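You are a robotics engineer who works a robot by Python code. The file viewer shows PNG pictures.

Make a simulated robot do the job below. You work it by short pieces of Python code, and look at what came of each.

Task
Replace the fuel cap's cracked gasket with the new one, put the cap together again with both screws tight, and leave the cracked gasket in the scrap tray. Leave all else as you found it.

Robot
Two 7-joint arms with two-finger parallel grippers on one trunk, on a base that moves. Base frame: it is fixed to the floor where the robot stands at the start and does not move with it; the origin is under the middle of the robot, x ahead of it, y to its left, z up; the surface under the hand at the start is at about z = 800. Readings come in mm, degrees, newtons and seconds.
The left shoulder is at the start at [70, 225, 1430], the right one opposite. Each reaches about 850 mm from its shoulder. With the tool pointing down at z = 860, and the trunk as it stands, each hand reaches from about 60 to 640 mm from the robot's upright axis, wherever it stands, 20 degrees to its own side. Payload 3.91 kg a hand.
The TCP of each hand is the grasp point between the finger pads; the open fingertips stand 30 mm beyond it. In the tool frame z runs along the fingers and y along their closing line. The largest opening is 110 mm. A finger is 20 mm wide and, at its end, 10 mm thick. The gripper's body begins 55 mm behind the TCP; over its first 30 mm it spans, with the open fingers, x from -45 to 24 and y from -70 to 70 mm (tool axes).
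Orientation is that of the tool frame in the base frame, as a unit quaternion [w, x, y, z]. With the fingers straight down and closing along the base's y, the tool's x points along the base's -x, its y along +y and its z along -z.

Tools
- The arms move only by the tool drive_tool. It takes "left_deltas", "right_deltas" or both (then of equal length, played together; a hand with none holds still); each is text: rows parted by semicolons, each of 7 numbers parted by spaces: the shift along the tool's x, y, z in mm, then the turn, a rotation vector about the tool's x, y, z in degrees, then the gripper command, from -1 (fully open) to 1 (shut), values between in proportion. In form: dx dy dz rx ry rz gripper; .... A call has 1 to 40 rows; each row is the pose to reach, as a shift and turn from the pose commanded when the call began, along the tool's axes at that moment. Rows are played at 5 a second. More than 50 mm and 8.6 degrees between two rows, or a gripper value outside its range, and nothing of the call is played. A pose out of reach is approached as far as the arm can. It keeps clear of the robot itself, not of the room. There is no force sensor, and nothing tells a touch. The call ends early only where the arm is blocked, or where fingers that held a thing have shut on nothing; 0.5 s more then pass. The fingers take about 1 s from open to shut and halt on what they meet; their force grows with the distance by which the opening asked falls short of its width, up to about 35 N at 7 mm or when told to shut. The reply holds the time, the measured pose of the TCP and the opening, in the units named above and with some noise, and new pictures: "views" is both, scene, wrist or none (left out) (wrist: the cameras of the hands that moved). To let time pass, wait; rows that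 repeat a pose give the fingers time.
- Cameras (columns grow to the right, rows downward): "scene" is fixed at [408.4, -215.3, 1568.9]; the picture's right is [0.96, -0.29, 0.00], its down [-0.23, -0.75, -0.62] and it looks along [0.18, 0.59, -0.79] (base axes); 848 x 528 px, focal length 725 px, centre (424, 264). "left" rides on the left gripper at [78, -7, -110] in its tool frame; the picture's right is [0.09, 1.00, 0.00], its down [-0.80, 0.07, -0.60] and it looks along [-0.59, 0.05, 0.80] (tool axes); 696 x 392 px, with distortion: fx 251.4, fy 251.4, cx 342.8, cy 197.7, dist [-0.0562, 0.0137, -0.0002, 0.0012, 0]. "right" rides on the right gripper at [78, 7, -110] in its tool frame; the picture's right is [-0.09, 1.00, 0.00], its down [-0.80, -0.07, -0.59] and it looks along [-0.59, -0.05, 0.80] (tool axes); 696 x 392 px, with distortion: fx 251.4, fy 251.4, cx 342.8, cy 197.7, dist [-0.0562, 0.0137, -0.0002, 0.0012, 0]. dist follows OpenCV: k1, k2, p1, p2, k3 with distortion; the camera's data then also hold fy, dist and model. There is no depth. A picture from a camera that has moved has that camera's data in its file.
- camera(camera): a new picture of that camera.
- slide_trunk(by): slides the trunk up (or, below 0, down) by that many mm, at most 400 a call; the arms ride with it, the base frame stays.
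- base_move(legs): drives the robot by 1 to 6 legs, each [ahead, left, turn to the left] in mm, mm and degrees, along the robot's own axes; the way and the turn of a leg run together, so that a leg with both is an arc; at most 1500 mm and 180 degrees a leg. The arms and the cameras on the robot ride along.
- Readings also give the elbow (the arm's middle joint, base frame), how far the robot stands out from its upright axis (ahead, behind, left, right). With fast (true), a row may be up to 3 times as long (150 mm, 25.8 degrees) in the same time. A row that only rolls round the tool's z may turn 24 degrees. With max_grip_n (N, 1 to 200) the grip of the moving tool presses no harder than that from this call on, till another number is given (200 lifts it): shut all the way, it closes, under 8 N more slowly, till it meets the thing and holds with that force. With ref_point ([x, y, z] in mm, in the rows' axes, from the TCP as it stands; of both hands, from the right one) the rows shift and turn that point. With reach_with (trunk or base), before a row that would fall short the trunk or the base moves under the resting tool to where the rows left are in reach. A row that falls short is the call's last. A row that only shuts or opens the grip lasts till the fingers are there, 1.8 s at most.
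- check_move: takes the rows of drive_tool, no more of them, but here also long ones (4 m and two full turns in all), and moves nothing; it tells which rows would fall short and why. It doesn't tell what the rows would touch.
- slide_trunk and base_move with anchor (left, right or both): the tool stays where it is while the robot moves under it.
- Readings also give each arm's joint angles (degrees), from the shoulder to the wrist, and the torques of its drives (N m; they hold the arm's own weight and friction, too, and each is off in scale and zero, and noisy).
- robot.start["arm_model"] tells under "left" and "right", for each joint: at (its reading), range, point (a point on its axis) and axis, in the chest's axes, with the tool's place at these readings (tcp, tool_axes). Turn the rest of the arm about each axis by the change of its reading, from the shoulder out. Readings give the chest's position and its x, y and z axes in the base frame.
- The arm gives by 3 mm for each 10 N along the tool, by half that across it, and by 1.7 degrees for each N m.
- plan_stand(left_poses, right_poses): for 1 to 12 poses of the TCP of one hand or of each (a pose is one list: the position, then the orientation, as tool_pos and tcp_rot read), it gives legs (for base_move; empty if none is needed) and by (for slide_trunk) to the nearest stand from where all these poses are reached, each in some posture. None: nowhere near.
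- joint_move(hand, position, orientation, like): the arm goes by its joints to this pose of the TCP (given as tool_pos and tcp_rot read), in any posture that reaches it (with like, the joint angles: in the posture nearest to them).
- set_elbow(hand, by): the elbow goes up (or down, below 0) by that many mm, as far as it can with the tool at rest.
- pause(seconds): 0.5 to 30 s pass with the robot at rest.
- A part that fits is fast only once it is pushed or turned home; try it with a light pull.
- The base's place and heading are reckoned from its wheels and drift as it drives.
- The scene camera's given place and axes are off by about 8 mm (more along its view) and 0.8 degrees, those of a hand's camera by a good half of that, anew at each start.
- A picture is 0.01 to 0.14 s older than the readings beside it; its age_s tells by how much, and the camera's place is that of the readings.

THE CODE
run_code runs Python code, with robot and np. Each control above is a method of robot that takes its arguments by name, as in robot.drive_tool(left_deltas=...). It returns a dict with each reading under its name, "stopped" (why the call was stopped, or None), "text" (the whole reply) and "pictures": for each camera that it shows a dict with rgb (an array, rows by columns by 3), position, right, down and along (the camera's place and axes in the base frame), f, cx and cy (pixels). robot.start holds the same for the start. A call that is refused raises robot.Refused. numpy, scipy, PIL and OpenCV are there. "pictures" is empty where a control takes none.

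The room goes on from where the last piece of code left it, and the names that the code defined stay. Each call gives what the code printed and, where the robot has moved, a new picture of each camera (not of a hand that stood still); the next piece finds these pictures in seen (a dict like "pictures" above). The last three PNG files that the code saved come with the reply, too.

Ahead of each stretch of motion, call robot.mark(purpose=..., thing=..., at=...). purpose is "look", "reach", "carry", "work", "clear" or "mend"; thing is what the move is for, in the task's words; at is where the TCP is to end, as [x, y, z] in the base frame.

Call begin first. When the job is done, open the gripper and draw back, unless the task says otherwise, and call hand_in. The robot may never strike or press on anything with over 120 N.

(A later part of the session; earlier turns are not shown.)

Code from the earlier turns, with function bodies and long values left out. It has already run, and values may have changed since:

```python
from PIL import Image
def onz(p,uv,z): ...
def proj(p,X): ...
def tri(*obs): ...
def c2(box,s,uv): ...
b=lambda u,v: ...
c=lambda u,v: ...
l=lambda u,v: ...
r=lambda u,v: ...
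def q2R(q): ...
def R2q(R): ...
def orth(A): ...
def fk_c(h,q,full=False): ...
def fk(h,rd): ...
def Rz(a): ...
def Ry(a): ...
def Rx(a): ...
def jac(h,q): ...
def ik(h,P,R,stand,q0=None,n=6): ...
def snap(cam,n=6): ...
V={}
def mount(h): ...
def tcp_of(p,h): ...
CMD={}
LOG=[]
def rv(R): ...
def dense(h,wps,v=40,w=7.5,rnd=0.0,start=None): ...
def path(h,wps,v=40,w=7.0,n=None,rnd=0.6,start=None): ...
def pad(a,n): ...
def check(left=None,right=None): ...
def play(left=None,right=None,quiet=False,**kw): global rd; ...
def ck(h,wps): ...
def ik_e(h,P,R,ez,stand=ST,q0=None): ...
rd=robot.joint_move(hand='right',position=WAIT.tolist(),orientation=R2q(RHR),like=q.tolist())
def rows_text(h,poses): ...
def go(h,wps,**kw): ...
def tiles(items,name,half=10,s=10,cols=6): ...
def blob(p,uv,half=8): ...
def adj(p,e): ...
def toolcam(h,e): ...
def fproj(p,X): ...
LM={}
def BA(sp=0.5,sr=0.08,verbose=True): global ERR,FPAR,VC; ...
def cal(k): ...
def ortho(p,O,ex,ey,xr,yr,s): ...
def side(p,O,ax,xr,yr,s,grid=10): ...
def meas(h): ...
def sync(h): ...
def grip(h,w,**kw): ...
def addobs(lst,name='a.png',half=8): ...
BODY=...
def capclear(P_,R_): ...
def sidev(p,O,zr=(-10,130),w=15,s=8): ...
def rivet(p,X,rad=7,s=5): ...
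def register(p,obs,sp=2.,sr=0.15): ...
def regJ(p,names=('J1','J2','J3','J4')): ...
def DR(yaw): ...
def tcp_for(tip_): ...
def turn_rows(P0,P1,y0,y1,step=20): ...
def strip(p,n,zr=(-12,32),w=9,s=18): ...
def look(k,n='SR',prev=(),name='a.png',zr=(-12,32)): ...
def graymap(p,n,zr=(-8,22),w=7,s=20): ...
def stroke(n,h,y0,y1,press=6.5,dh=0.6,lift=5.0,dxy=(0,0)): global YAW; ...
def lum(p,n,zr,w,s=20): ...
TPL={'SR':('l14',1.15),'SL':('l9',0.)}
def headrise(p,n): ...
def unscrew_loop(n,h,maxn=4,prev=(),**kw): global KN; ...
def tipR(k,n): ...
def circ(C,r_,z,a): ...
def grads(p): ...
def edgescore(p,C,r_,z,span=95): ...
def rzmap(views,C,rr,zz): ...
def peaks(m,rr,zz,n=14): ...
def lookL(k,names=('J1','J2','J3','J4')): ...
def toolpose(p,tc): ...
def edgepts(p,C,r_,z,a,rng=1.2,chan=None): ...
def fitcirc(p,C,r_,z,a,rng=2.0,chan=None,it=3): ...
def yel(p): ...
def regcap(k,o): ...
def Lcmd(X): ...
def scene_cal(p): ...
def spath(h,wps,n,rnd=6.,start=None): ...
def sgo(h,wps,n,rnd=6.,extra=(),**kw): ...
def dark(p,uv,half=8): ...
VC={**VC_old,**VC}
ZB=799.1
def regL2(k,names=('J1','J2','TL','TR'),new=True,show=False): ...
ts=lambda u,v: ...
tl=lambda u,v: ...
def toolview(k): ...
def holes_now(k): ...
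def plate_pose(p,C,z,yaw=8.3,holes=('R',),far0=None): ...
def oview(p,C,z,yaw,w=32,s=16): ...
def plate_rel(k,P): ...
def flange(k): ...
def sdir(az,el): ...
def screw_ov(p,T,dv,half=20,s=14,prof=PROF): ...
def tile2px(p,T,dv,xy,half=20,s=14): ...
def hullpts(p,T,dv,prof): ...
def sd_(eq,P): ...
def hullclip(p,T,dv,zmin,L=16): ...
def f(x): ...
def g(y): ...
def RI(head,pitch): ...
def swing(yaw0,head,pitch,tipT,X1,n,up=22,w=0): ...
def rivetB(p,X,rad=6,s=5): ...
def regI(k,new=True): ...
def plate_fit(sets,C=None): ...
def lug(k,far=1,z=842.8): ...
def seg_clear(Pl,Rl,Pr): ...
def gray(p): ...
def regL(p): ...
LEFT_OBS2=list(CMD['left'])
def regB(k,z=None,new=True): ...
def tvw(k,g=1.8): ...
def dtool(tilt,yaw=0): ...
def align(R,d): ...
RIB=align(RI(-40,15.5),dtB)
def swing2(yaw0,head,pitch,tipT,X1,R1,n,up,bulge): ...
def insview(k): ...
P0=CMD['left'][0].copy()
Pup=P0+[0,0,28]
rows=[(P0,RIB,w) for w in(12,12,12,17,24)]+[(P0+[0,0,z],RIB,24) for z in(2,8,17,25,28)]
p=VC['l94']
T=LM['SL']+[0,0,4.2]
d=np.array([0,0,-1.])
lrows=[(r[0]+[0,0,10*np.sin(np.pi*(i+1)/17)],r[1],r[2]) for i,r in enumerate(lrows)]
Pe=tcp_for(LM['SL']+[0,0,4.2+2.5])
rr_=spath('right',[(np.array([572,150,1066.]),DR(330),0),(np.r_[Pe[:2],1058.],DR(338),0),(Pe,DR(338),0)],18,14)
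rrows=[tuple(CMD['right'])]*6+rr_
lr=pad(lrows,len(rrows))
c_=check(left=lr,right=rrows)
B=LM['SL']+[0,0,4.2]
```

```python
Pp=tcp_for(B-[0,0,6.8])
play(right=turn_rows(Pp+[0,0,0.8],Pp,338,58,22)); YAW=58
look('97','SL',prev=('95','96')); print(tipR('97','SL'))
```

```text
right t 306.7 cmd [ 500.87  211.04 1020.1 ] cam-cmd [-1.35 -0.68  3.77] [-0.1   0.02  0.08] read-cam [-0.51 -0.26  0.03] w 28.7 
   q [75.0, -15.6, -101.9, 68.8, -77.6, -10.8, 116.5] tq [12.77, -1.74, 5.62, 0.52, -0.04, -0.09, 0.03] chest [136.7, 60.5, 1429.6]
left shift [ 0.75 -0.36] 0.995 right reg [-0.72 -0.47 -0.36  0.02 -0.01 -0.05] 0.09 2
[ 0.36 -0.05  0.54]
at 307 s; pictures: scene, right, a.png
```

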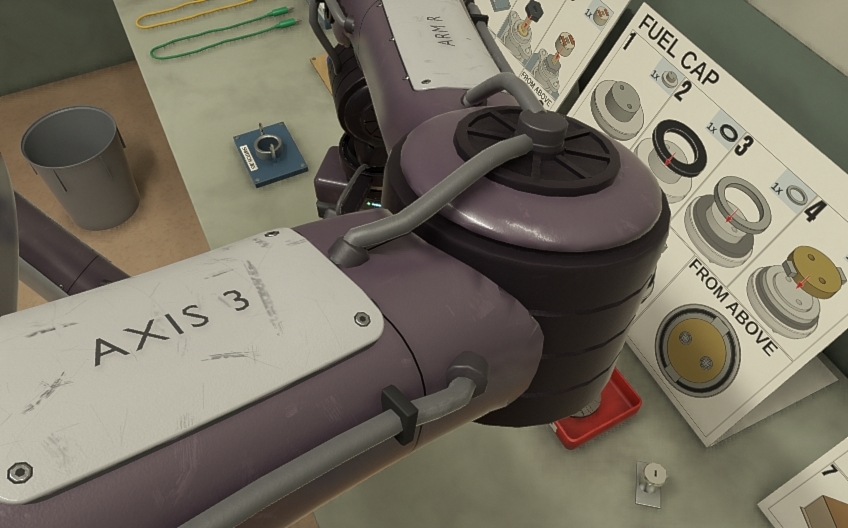

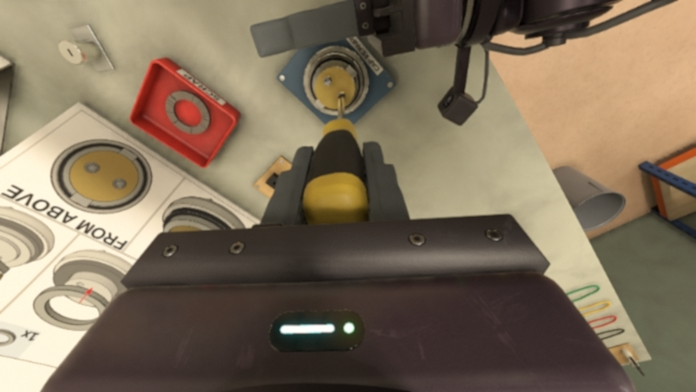

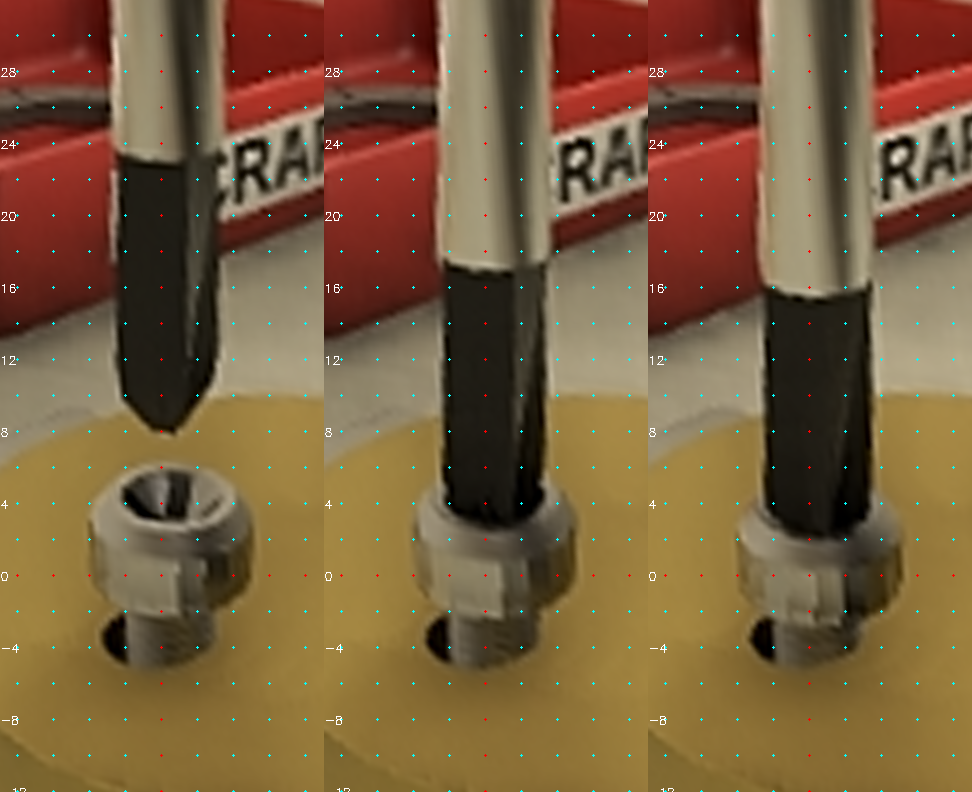

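```python
def stroke2(n,h,y1=58,y0=338,press=6.8,step=22):
    global YAW
    B=LM[n]+[0,0,h]; Pu=tcp_for(B+[0,0,4.0]); Pp=tcp_for(B-[0,0,press])
    rows=[(tcp_for(B-[0,0,1]),DR(YAW),0),(Pu,DR(YAW),0)]+turn_rows(Pu,Pu,YAW,y0,23.5)
    rows+=[(tcp_for(B+[0,0,1]),DR(y0),0),(tcp_for(B-[0,0,3]),DR(y0),0),(Pp,DR(y0),0)]+turn_rows(Pp,Pp-[0,0,0.4],y0,y1,step)
    play(right=rows); YAW=y1
TPL['SL']=('l97',3.7); h=3.7; KN=97
for i in range(4):
    stroke2('SL',h); KN+=1; k=str(KN)
    look(k,'SL',prev=[str(j) for j in range(max(97,KN-3),KN)]); hr=headrise(VC['l'+k],'SL'); print(k,hr,tipR(k,'SL'))
    if rd['stopped'] or not(-1.0<hr[0]-h<-0.25): break
    h=hr[0]
```

```text
right t 313.5 cmd [ 500.87  211.04 1019.2 ] cam-cmd [-0.61  0.04  2.61] [-0.03  0.06  0.06] read-cam [-0.66  0.52  0.49] w 28.7 
   q [74.0, -15.3, -100.7, 68.4, -78.4, -11.9, 115.9] tq [12.01, -1.27, 5.21, 1.04, 0.19, -0.01, -0.08] chest [137.4, 59.8, 1428.5]
left shift [1.48 0.36] 0.994 right reg [-0.59 -0.61 -1.7   0.04 -0.01 -0.04] 0.09 2
98 (3.15, 0.1, 0.96) [ 0.24  0.15 -0.56]
right t 320.3 cmd [ 500.87  211.04 1018.65] cam-cmd [-0.13 -0.6   3.02] [-0.08 -0.19 -0.12] read-cam [-1.43 -0.04  0.83] w 28.7 
   q [75.2, -15.7, -102.5, 68.8, -77.0, -10.3, 116.9] tq [11.7, -1.68, 5.29, 0.76, 0.09, 0.19, 0.03] chest [138.1, 60.4, 1430.4]
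left shift [-0.21  0.14] 0.996 right reg [ 0.64 -0.81 -1.52  0.04  0.02 -0.  ] 0.08 2
99 (2.45, 0.0, 0.95) [ 0.3   0.17 -0.98]
right t 327.1 cmd [ 500.87  211.04 1017.95] cam-cmd [-0.09 -0.25  3.11] [-0.17 -0.17 -0.1 ] read-cam [-1.47  0.91  0.04] w 28.7 
   q [73.9, -15.6, -101.1, 68.1, -78.2, -12.0, 116.0] tq [11.64, -1.89, 5.35, 0.78, 0.18, 0.11, 0.0] chest [138.3, 60.3, 1430.5]
left shift [ 0.97 -0.14] 0.995 right reg [ 0.59 -0.97 -1.34  0.05  0.03 -0.03] 0.09 2
100 (1.9, 0.1, 0.96) [ 0.3   0.19 -1.83]
right t 333.8 cmd [ 500.87  211.04 1017.4 ] cam-cmd [-1.11 -0.39  3.17] [ 0.01 -0.06 -0.08] read-cam [-0.75 -0.25  0.43] w 28.7 
   q [75.5, -15.7, -103.0, 68.9, -76.7, -10.0, 117.1] tq [12.08, -2.29, 5.25, 0.92, -0.01, 0.06, -0.03] chest [136.6, 60.5, 1430.1]
left shift [3.36 0.48] 0.99 right reg [-0.66 -0.54 -1.03  0.03 -0.01 -0.04] 0.08 2
101 (1.5, 0.15, 0.94) [ 0.5   0.22 -2.29]
at 334 s; pictures: scene, a.png
```

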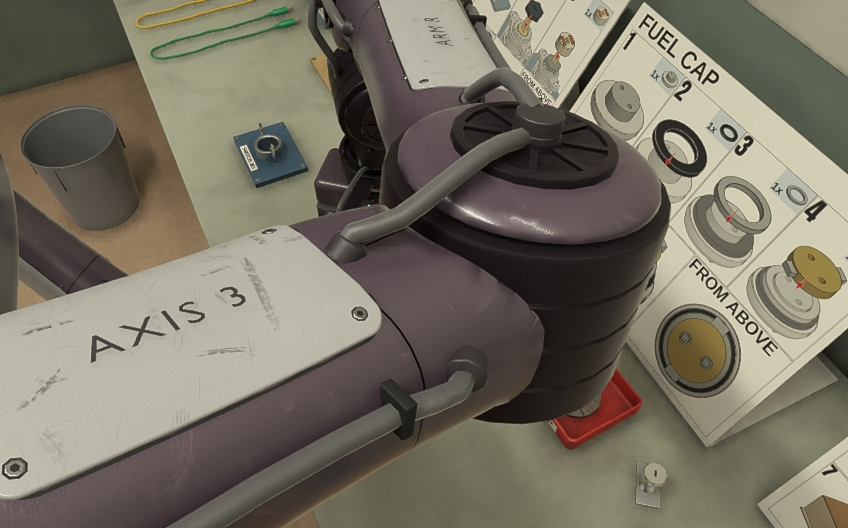

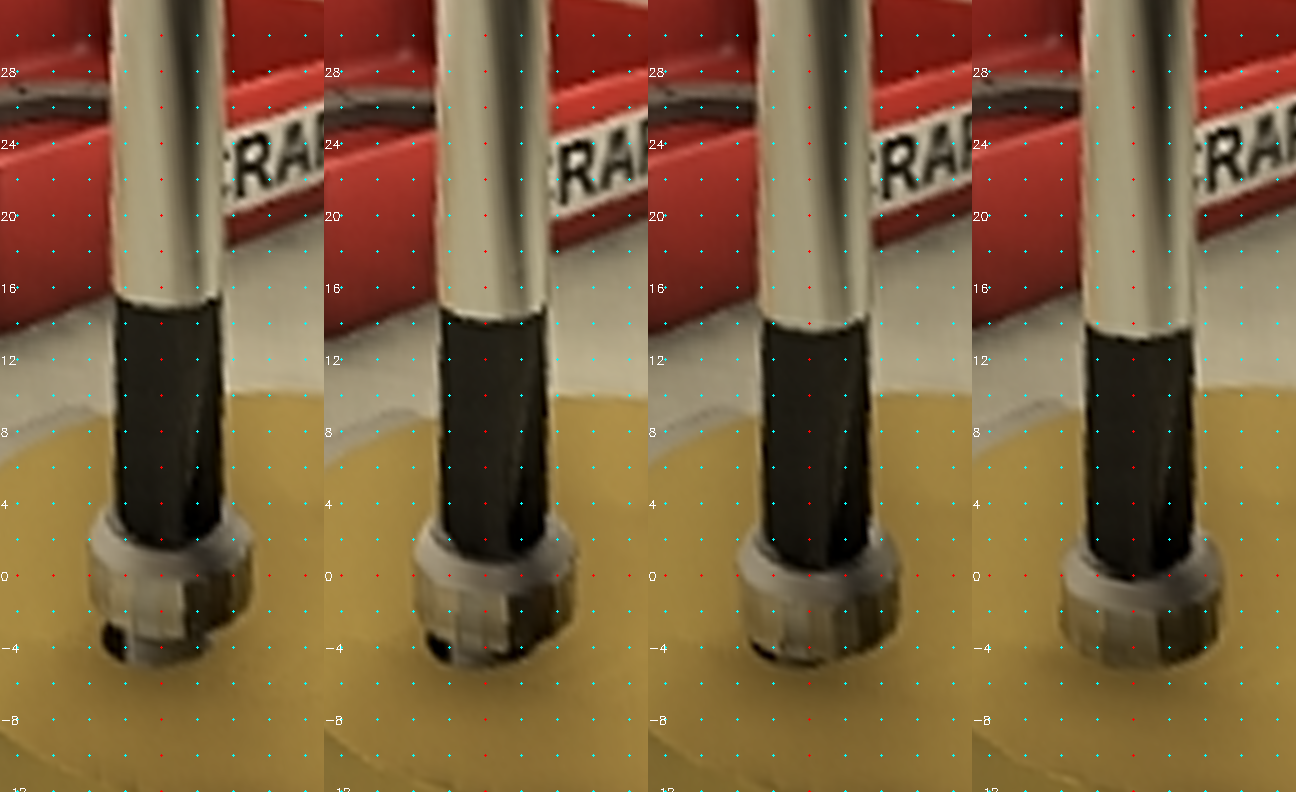

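```python
r_=robot.camera(camera='right'); print([k for k in r_])
def tq(n=12):
    a=[robot.camera(camera='right') for i in range(n)]
    if 'right_joint torques' not in a[0]: return None
    a=np.array([x['right_joint torques'] for x in a]); return a.mean(0),a.std(0)
print(tq())
stroke2('SL',1.2)
look('102','SL',prev=['100','101']); print(headrise(VC['l102'],'SL'),tipR('102','SL'),tq())
```

```text
['stopped', 'text', 'taken', 'pictures']
None
right t 340.5 cmd [ 500.87  211.04 1016.7 ] cam-cmd [-0.79 -0.68  2.57] [-0.03 -0.12  0.28] read-cam [ 0.02 -0.16  0.43] w 28.7 
   q [74.7, -15.6, -102.2, 68.7, -77.3, -11.0, 116.3] tq [11.26, -1.27, 5.1, 0.87, 0.13, 0.23, -0.03] chest [136.6, 60.8, 1429.9]
left shift [ 2.34 -0.12] 0.992 right reg [-0.2  -0.18 -1.39  0.02  0.01 -0.03] 0.08 2
(0.75, 0.05, 0.93) [ 0.64  0.21 -3.08] None
at 340 s; pictures: scene, a.png
```

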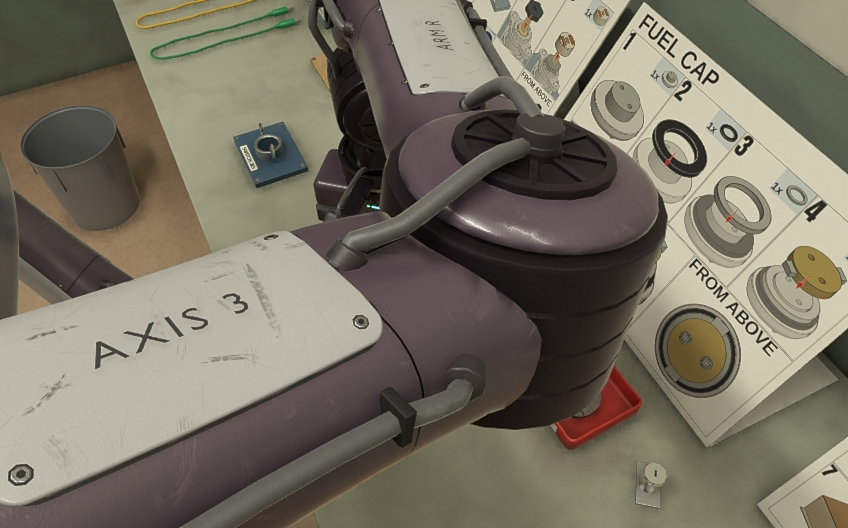

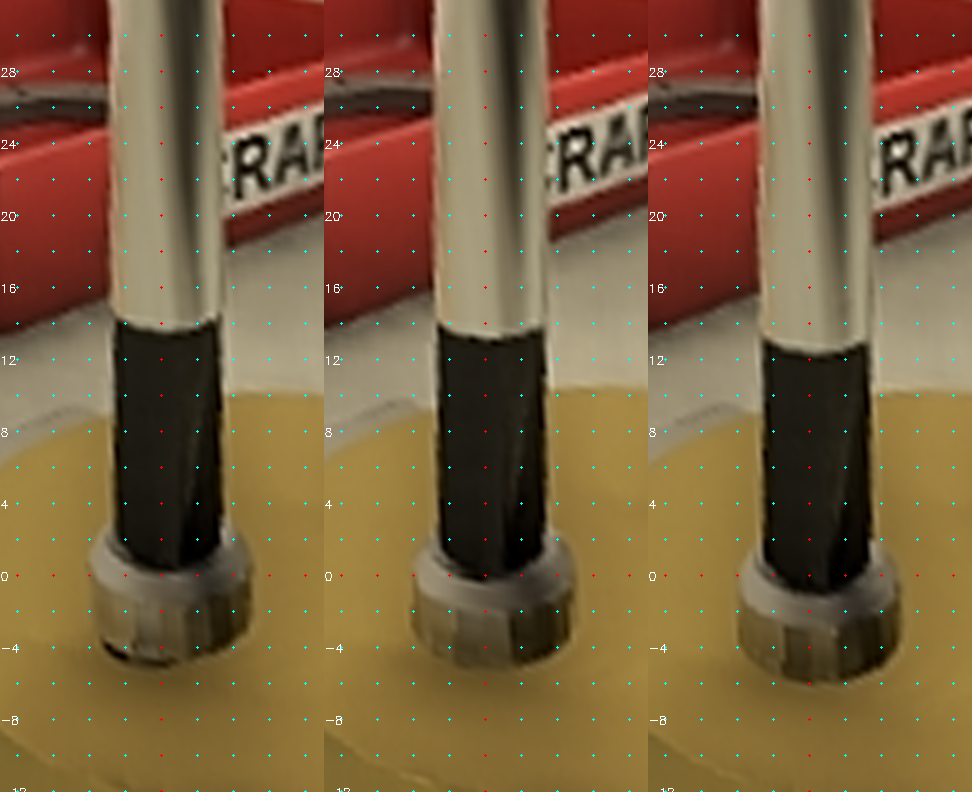

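```python
stroke2('SL',0.6,y1=150,press=8.0)
look('103','SL',prev=['101','102']); print(headrise(VC['l103'],'SL'),tipR('103','SL'))
```

```text
right t 346.4 cmd [ 500.87  211.04 1014.9 ] cam-cmd [-1.5  -0.33  4.29] [-0.07  0.04  0.34] read-cam [ 0.54 -0.41  0.11] w 28.7 
   q [74.7, -15.8, -102.3, 68.4, -77.3, -10.9, 24.3] tq [10.84, -0.6, 4.67, 0.81, 0.14, -0.01, 0.03] chest [136.4, 60.6, 1430.0]
left shift [ 2.95 -0.18] 0.993 right reg [ 0.62 -0.66 -1.38  0.04 -0.01  0.04] 0.11 2
(0.45, -0.05, 0.9) [ 0.17  0.43 -3.48]
at 346 s; pictures: scene, right, a.png
```

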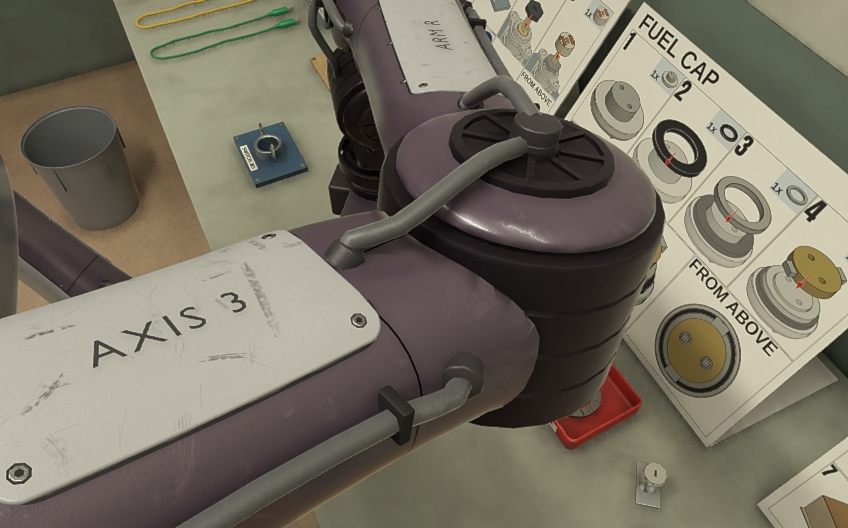

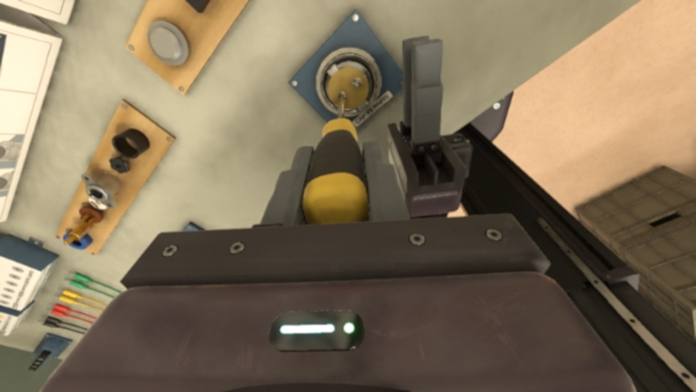

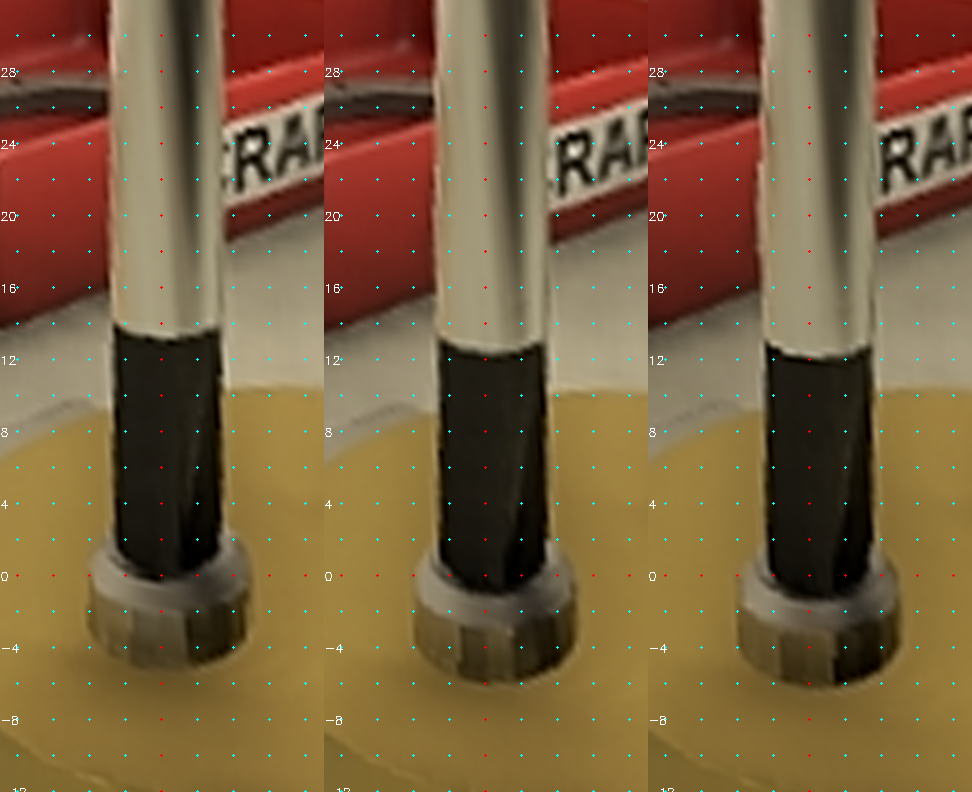

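```python
def turn_to(y1,step=18):
    global YAW
    P=CMD['right'][0]; play(right=turn_rows(P,P,YAW,y1,step)); YAW=y1; return rd['right_joint torques'][6]
KN=103
for y in(105,60):
    t7=turn_to(y); KN+=1; k=str(KN)
    look(k,'SL',prev=[str(j) for j in range(102,KN)]); print(k,'tq7',t7,headrise(VC['l'+k],'SL'),tipR(k,'SL'))
    if abs(t7)>0.13 or rd['stopped']: break
Image.fromarray(V['l'+k]['rgb']).resize((1392,784),Image.BICUBIC).save('b.png')
```

```text
right t 347.5 cmd [ 500.87  211.04 1014.9 ] cam-cmd [-0.62 -0.01  3.68] [-0.09 -0.01  0.46] read-cam [-0.15 -0.73  0.72] w 28.7 
   q [74.0, -15.7, -101.5, 67.9, -77.7, -11.7, 68.4] tq [10.41, -1.05, 4.12, 0.06, 0.18, -0.15, 0.18] chest [136.1, 59.5, 1430.3]
left shift [3.25 0.45] 0.991 right reg [ 0.61  0.26 -2.91  0.02  0.04 -0.02] 0.2 3
104 tq7 0.18 (0.6, 0.2, 0.84) [ 0.23  0.33 -2.28]
at 347 s; pictures: scene, right, a.png, b.png
```

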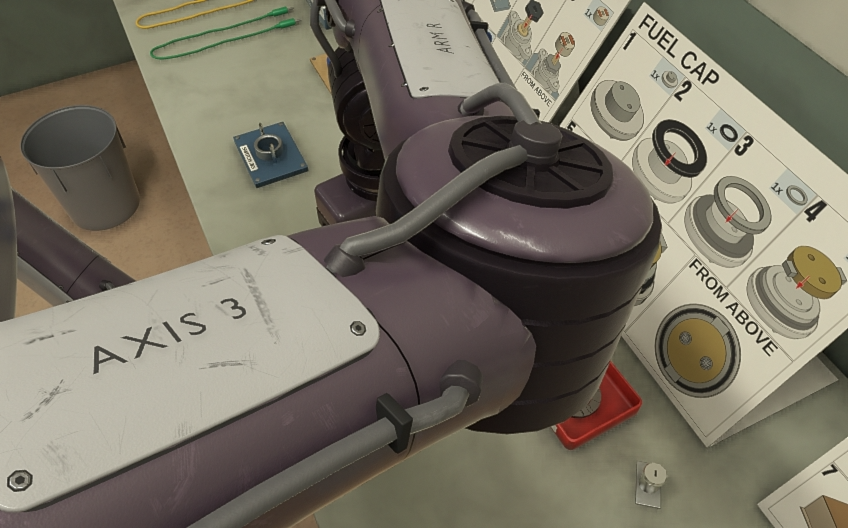

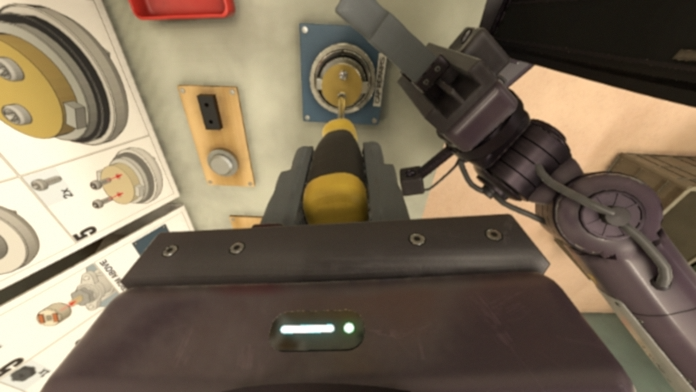

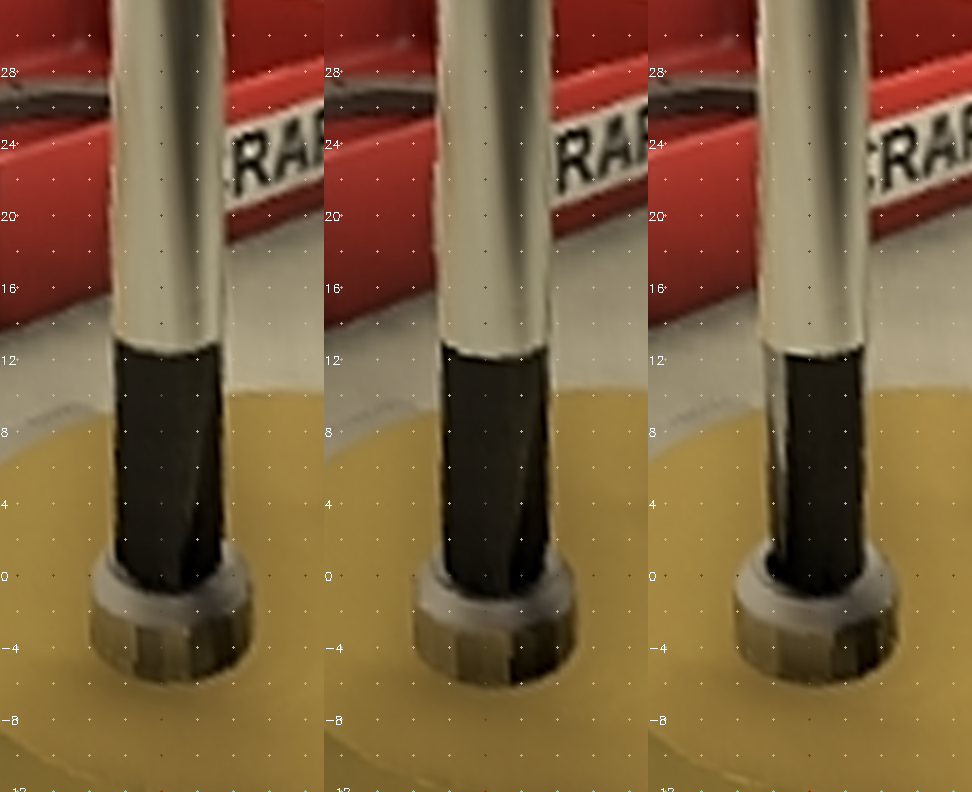

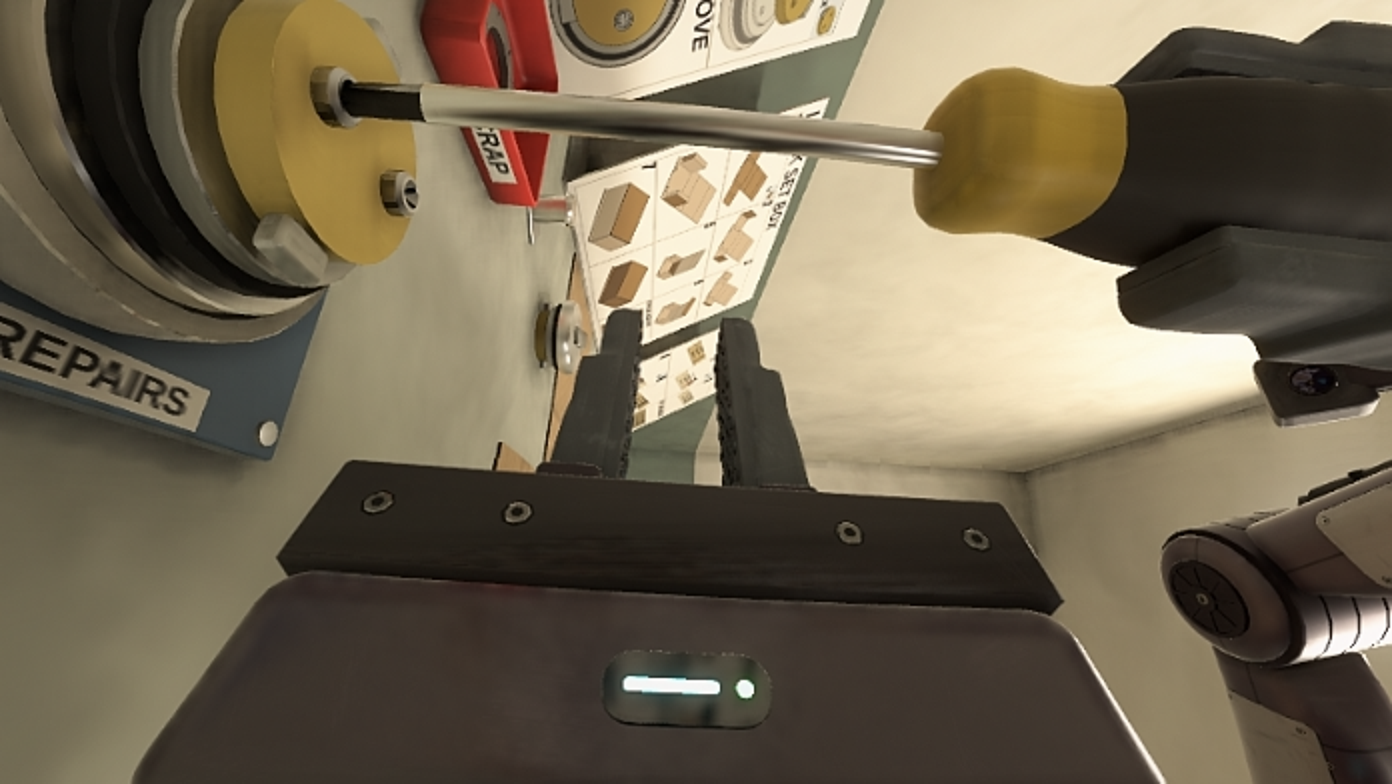

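```python
print([(round(x['rd']['time']),x['rd']['right_joint torques'][6]) for x in LOG if x['h']=='right'])
t7=turn_to(93,8)
look('105','SL',prev=['103','104']); print('tq7',t7,headrise(VC['l105'],'SL'),tipR('105','SL'))
def big(ks,n,zr=(-8,15),g=1.7,name='b.png'):
    Image.fromarray(np.hstack([np.clip(np.rot90(side(VC['l'+k],LM[n],[0,0,1],zr,(-6,6),30,grid=100))[:,::-1].astype(float)*g,0,255).astype(np.uint8) for k in ks])).save(name)
big(['102','103','104','105'],'SL')
```

```text
[(21, -0.06), (23, 0.04), (24, 0.0), (29, -0.11), (30, 0.02), (33, -0.03), (36, -0.03), (40, -0.06), (44, -0.03), (51, -0.06), (58, -0.07), (65, -0.02), (72, -0.07), (78, -0.03), (85, -0.04), (89, -0.07), (94, -0.02), (100, -0.07), (107, -0.06), (114, -0.06), (121, -0.03), (127, -0.05), (134, -0.05), (140, 0.01), (240, 0.01), (242, -0.02), (242, 0.0), (243, -0.02), (246, -0.02), (250, -0.04), (254, -0.02), (260, -0.05), (267, -0.06), (274, -0.06), (278, 0.03), (302, -0.04), (303, -0.01), (307, 0.03), (314, -0.08), (320, 0.03), (327, 0.0), (334, -0.03), (340, -0.03), (346, 0.03), (348, 0.18)]
right t 348.4 cmd [ 500.87  211.04 1014.9 ] cam-cmd [-0.38 -0.08  4.23] [-0.06 -0.17  0.49] read-cam [-0.59 -0.66  0.17] w 28.7 
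   q [75.6, -16.0, -103.4, 68.7, -76.3, -9.7, 81.6] tq [10.88, -0.74, 3.95, 0.54, 0.31, 0.12, 0.27] chest [136.1, 59.5, 1429.8]
left shift [4.18 0.14] 0.987 right reg [ 1.02 -0.37 -2.19  0.03  0.01  0.03] 0.16 3
tq7 0.27 (0.75, 0.2, 0.76) [ 0.33  0.31 -2.7 ]
at 348 s; pictures: scene, right, a.png, b.png
```

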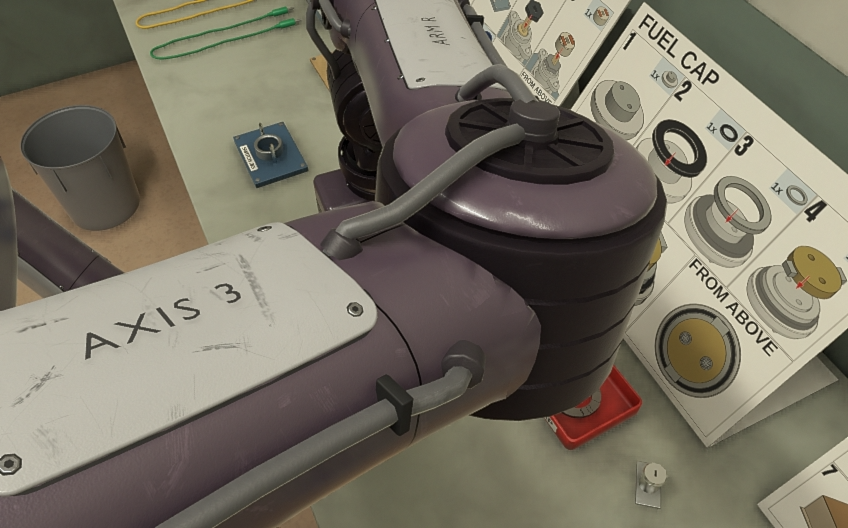

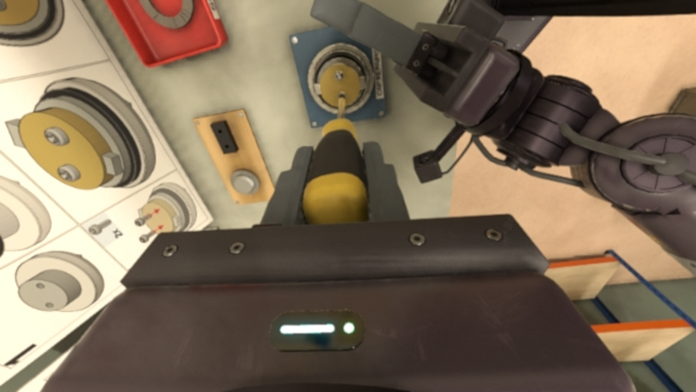

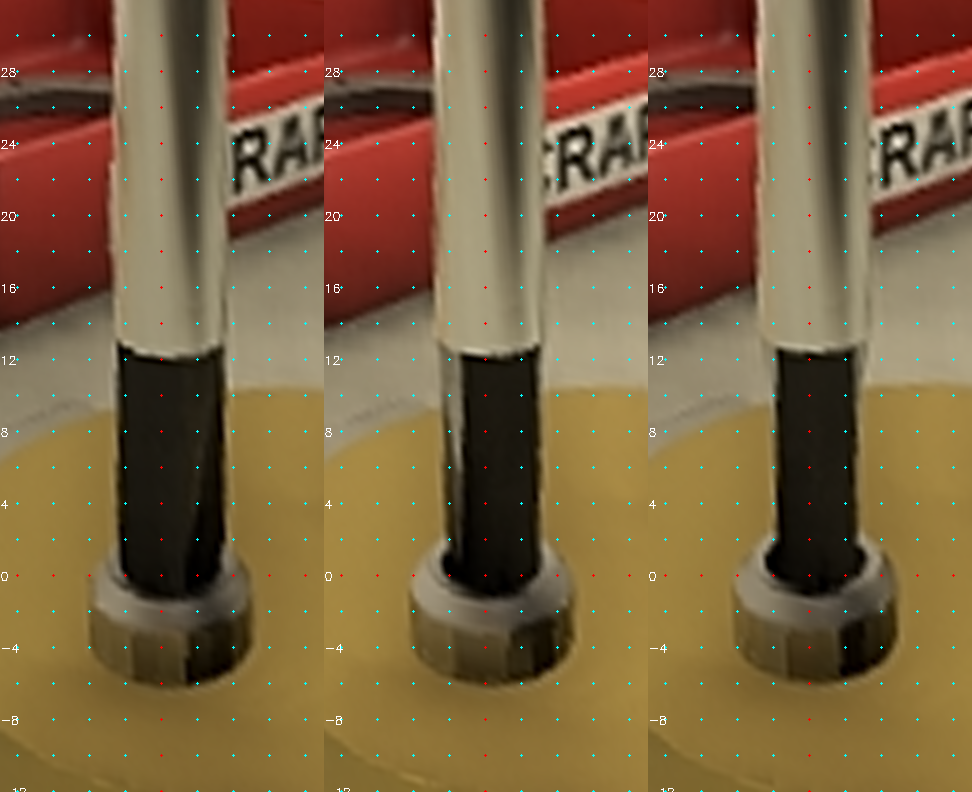

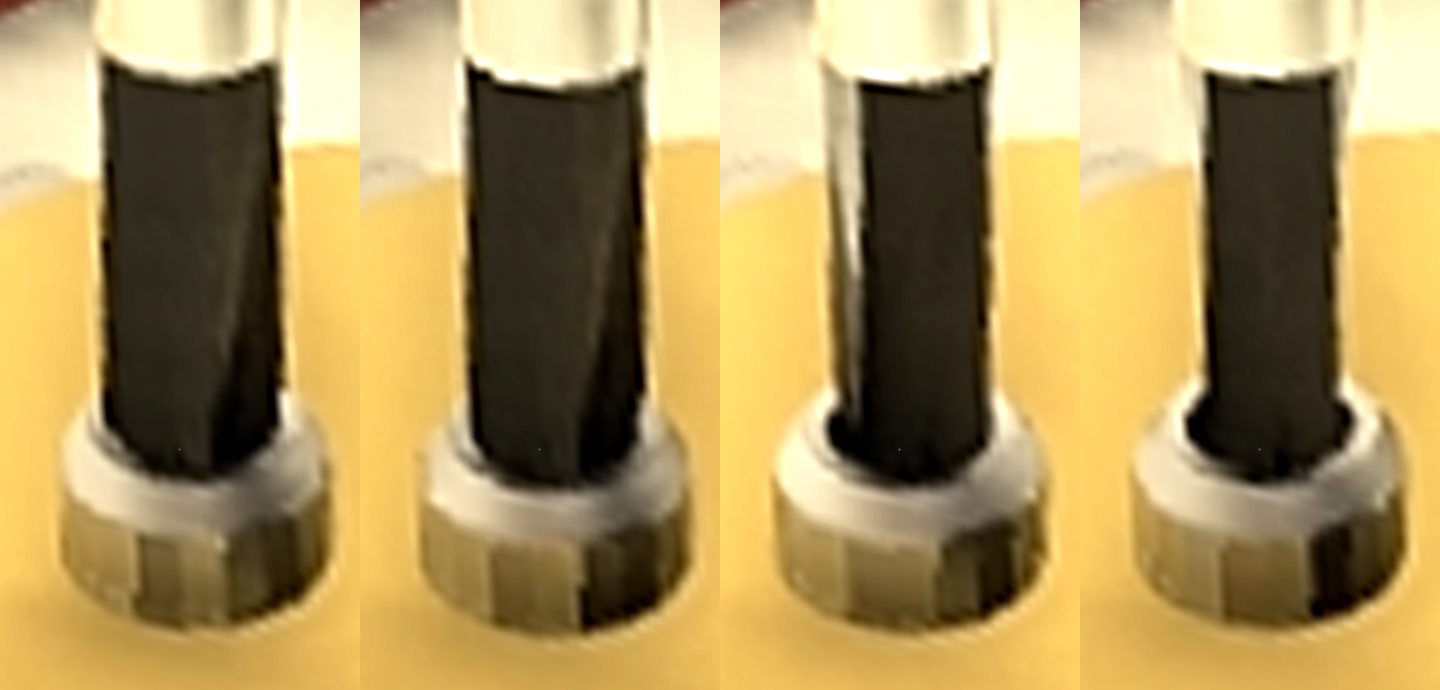

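```python
t7=turn_to(78,8)
look('106','SL',prev=['104','105']); print('tq7',t7,headrise(VC['l106'],'SL'),tipR('106','SL'))
big(['103','104','105','106'],'SL')
Image.fromarray(np.hstack([V['r'+k]['rgb'][80:230,280:400] for k in('103','104','105','106')])).resize((1440,450),Image.BICUBIC).save('a.png')
```

```text
right t 349.4 cmd [ 500.87  211.04 1014.9 ] cam-cmd [-1.5  -0.6   4.69] [-0.06 -0.17  0.66] read-cam [ 0.63 -0.34 -0.29] w 28.7 
   q [74.6, -15.7, -102.3, 68.5, -77.1, -11.0, 95.7] tq [10.63, -1.73, 4.64, 0.27, 0.1, 0.07, 0.32] chest [136.3, 59.6, 1430.1]
left shift [2.79 0.38] 0.992 right reg [-0.27 -0.54 -1.04  0.03  0.01 -0.04] 0.07 2
tq7 0.32 (0.55, 0.15, 0.82) [ 0.42  0.14 -3.26]
at 349 s; pictures: scene, right, b.png, a.png
```

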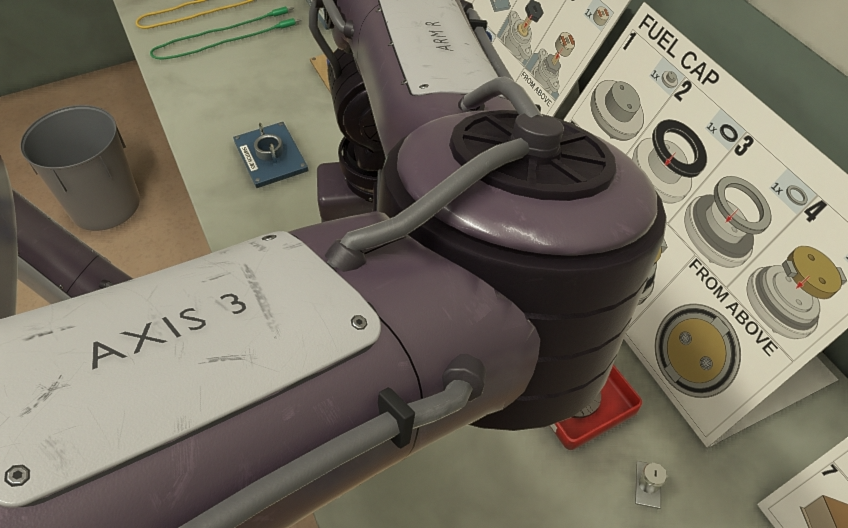

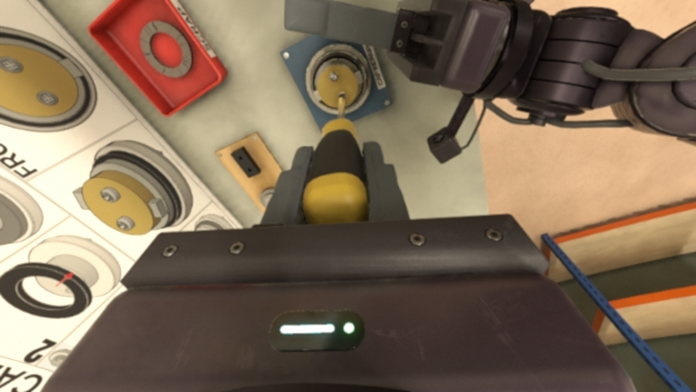

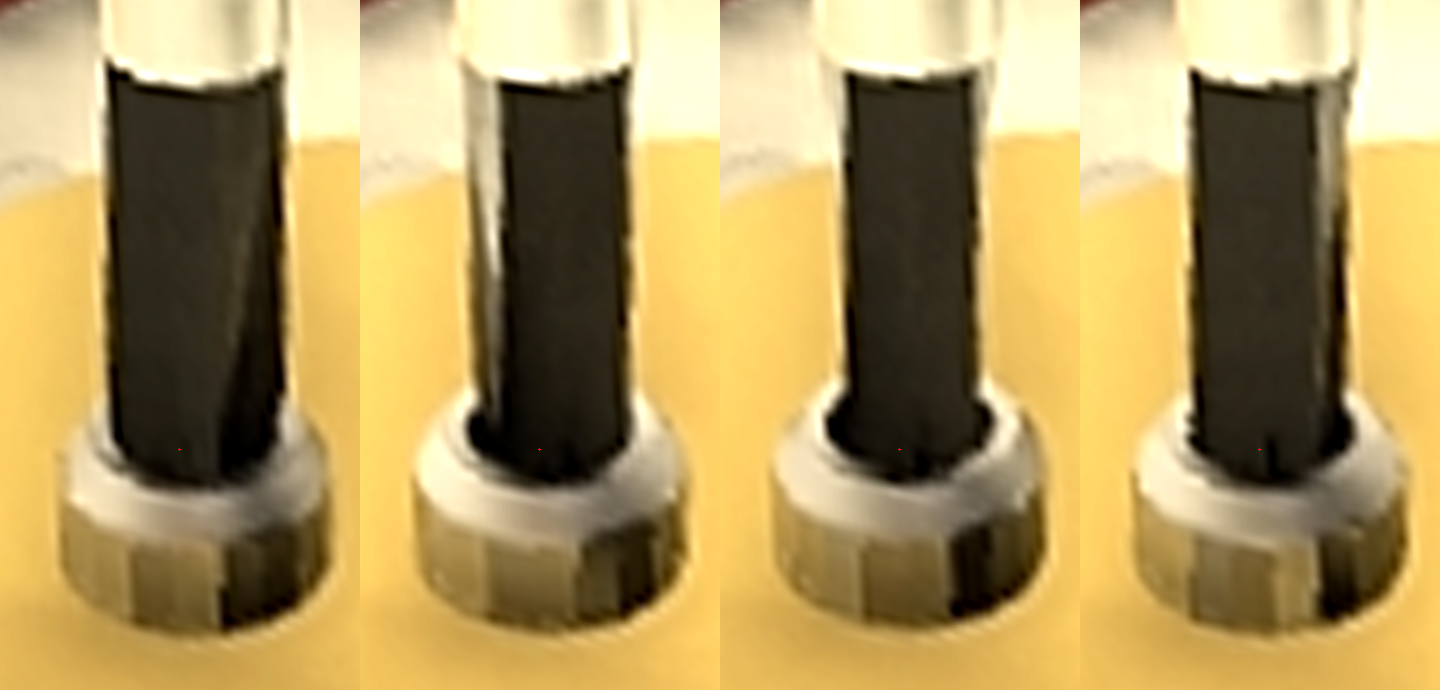

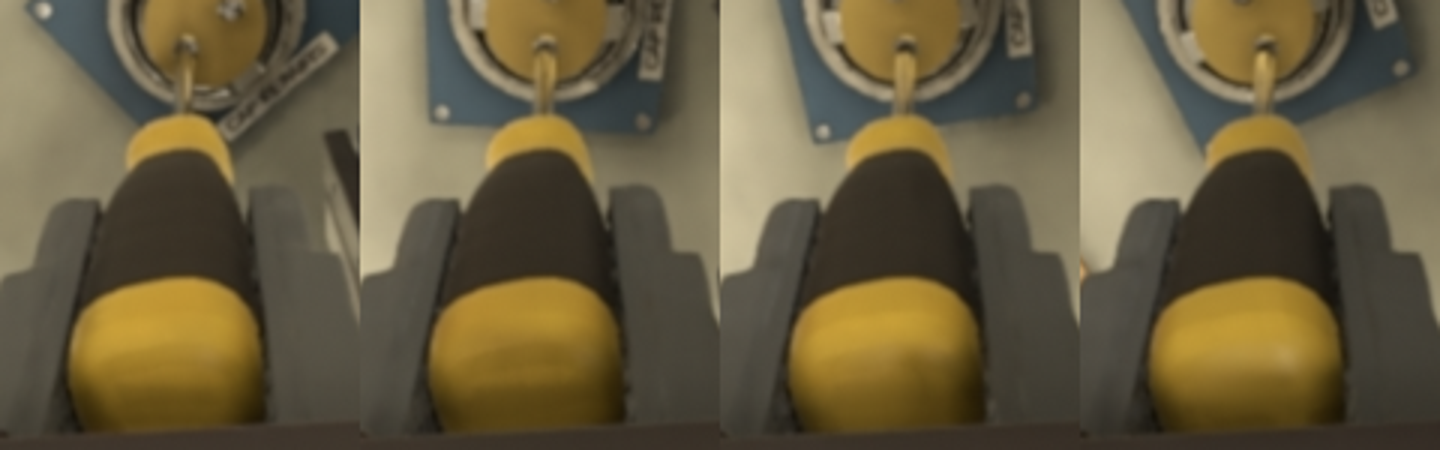

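```python
t7=turn_to(51,10)
look('107','SL',prev=['105','106']); print('tq7',t7,headrise(VC['l107'],'SL'),tipR('107','SL'))
big(['104','105','106','107'],'SL')
Image.fromarray(np.hstack([V['r'+k]['rgb'][80:230,280:400] for k in('104','105','106','107')])).resize((1440,450),Image.BICUBIC).save('a.png')
```

```text
right t 350.6 cmd [ 500.87  211.04 1014.9 ] cam-cmd [-1.25  0.17  4.79] [-0.22 -0.12  1.11] read-cam [ 0.48 -0.61 -0.39] w 28.7 
   q [73.6, -15.7, -100.9, 67.8, -78.3, -12.4, 121.5] tq [10.96, -0.79, 4.98, 0.44, 0.32, 0.17, 0.54] chest [136.5, 59.6, 1428.1]
left shift [ 4.21 -0.09] 0.988 right reg [-0.7  -0.54 -0.73  0.02  0.   -0.06] 0.13 2
tq7 0.54 (0.6, 0.15, 0.92) [ 0.56  0.14 -3.39]
at 351 s; pictures: scene, right, b.png, a.png
```

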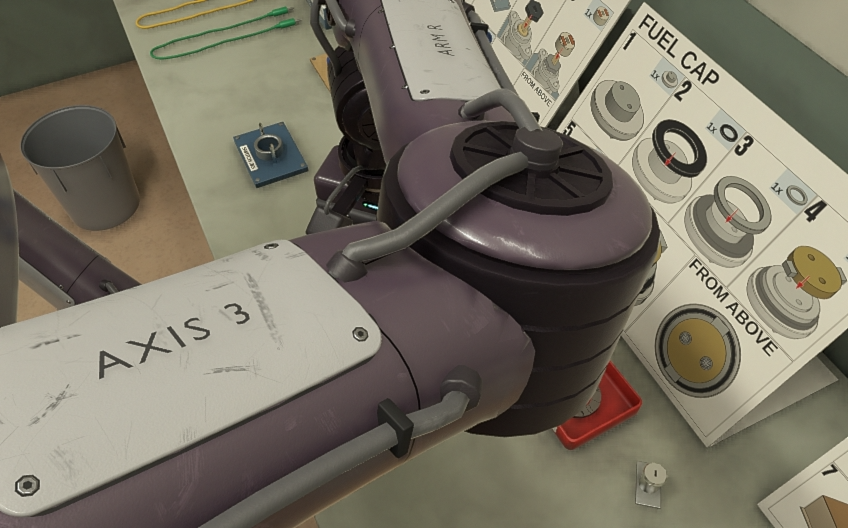

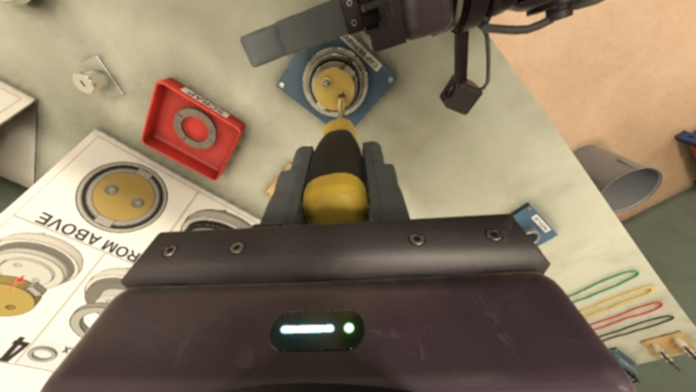

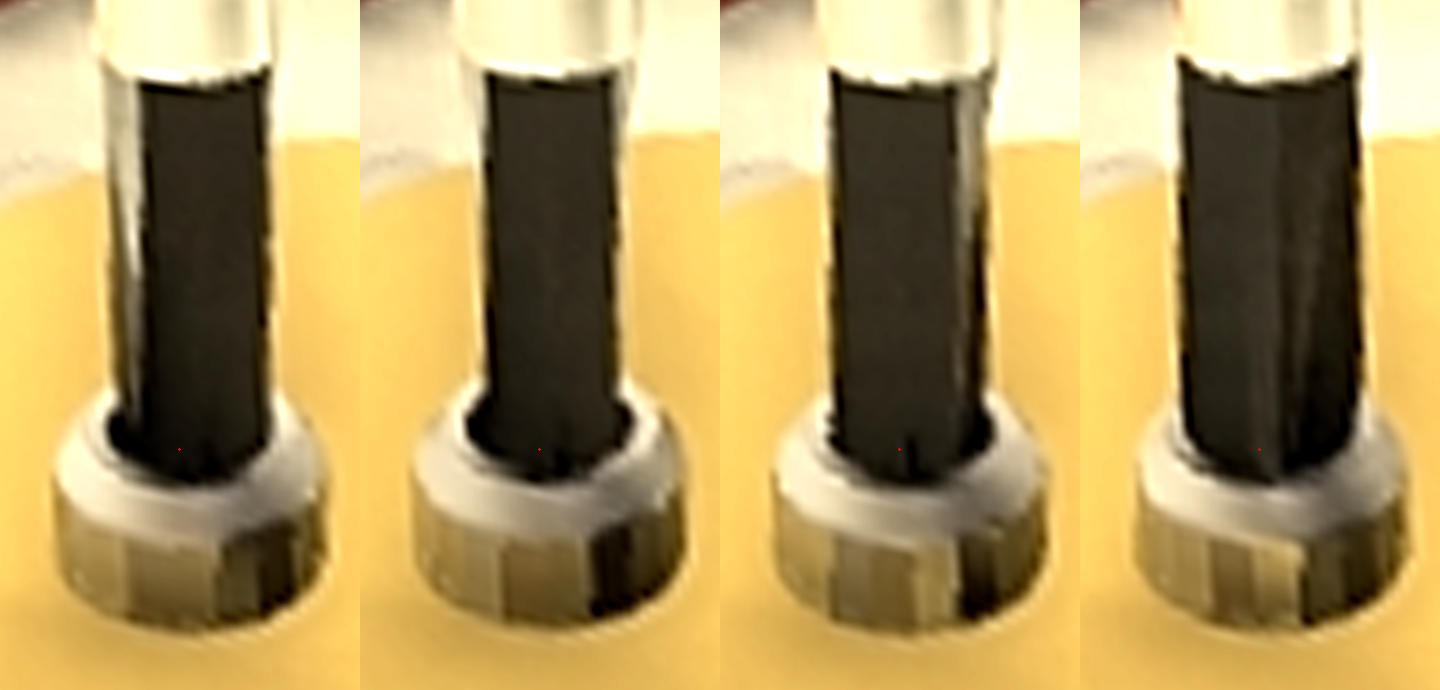

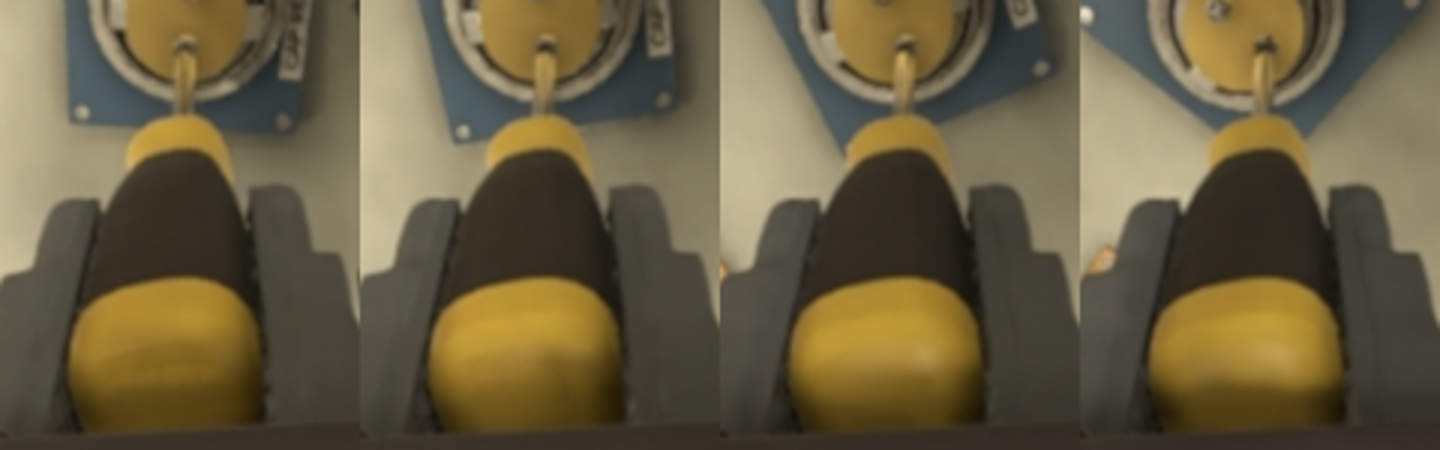

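```python
P=CMD['right'][0]; print(check(right=turn_rows(P,P,YAW,26,10)))
t7=turn_to(26,9)
look('108','SL',prev=['106','107']); print('tq7',t7,headrise(VC['l108'],'SL'),tipR('108','SL'))
big(['105','106','107','108'],'SL')
Image.fromarray(np.hstack([V['r'+k]['rgb'][80:230,280:400] for k in('105','106','107','108')])).resize((1440,450),Image.BICUBIC).save('a.png')
Image.fromarray(V['l108']['rgb']).resize((1392,784),Image.BICUBIC).save('c.png')
```

```text
every row is in reach
right t 351.7 cmd [ 500.87  211.04 1014.9 ] cam-cmd [-1.46 -0.64  4.2 ] [-0.21 -0.08  1.54] read-cam [1.  0.1 0.2] w 28.7 
   q [72.8, -15.5, -100.0, 67.5, -78.9, -13.4, 145.4] tq [10.23, -0.99, 4.76, 0.01, 0.3, 0.39, 0.75] chest [136.6, 60.2, 1429.2]
left shift [ 3.4  -0.61] 0.99 right reg [-0.51  0.61 -1.26 -0.02  0.02 -0.08] 0.19 3
tq7 0.75 (0.65, 0.05, 0.87) [ 0.35 -0.12 -2.82]
at 352 s; pictures: scene, right, b.png, a.png, c.png
```

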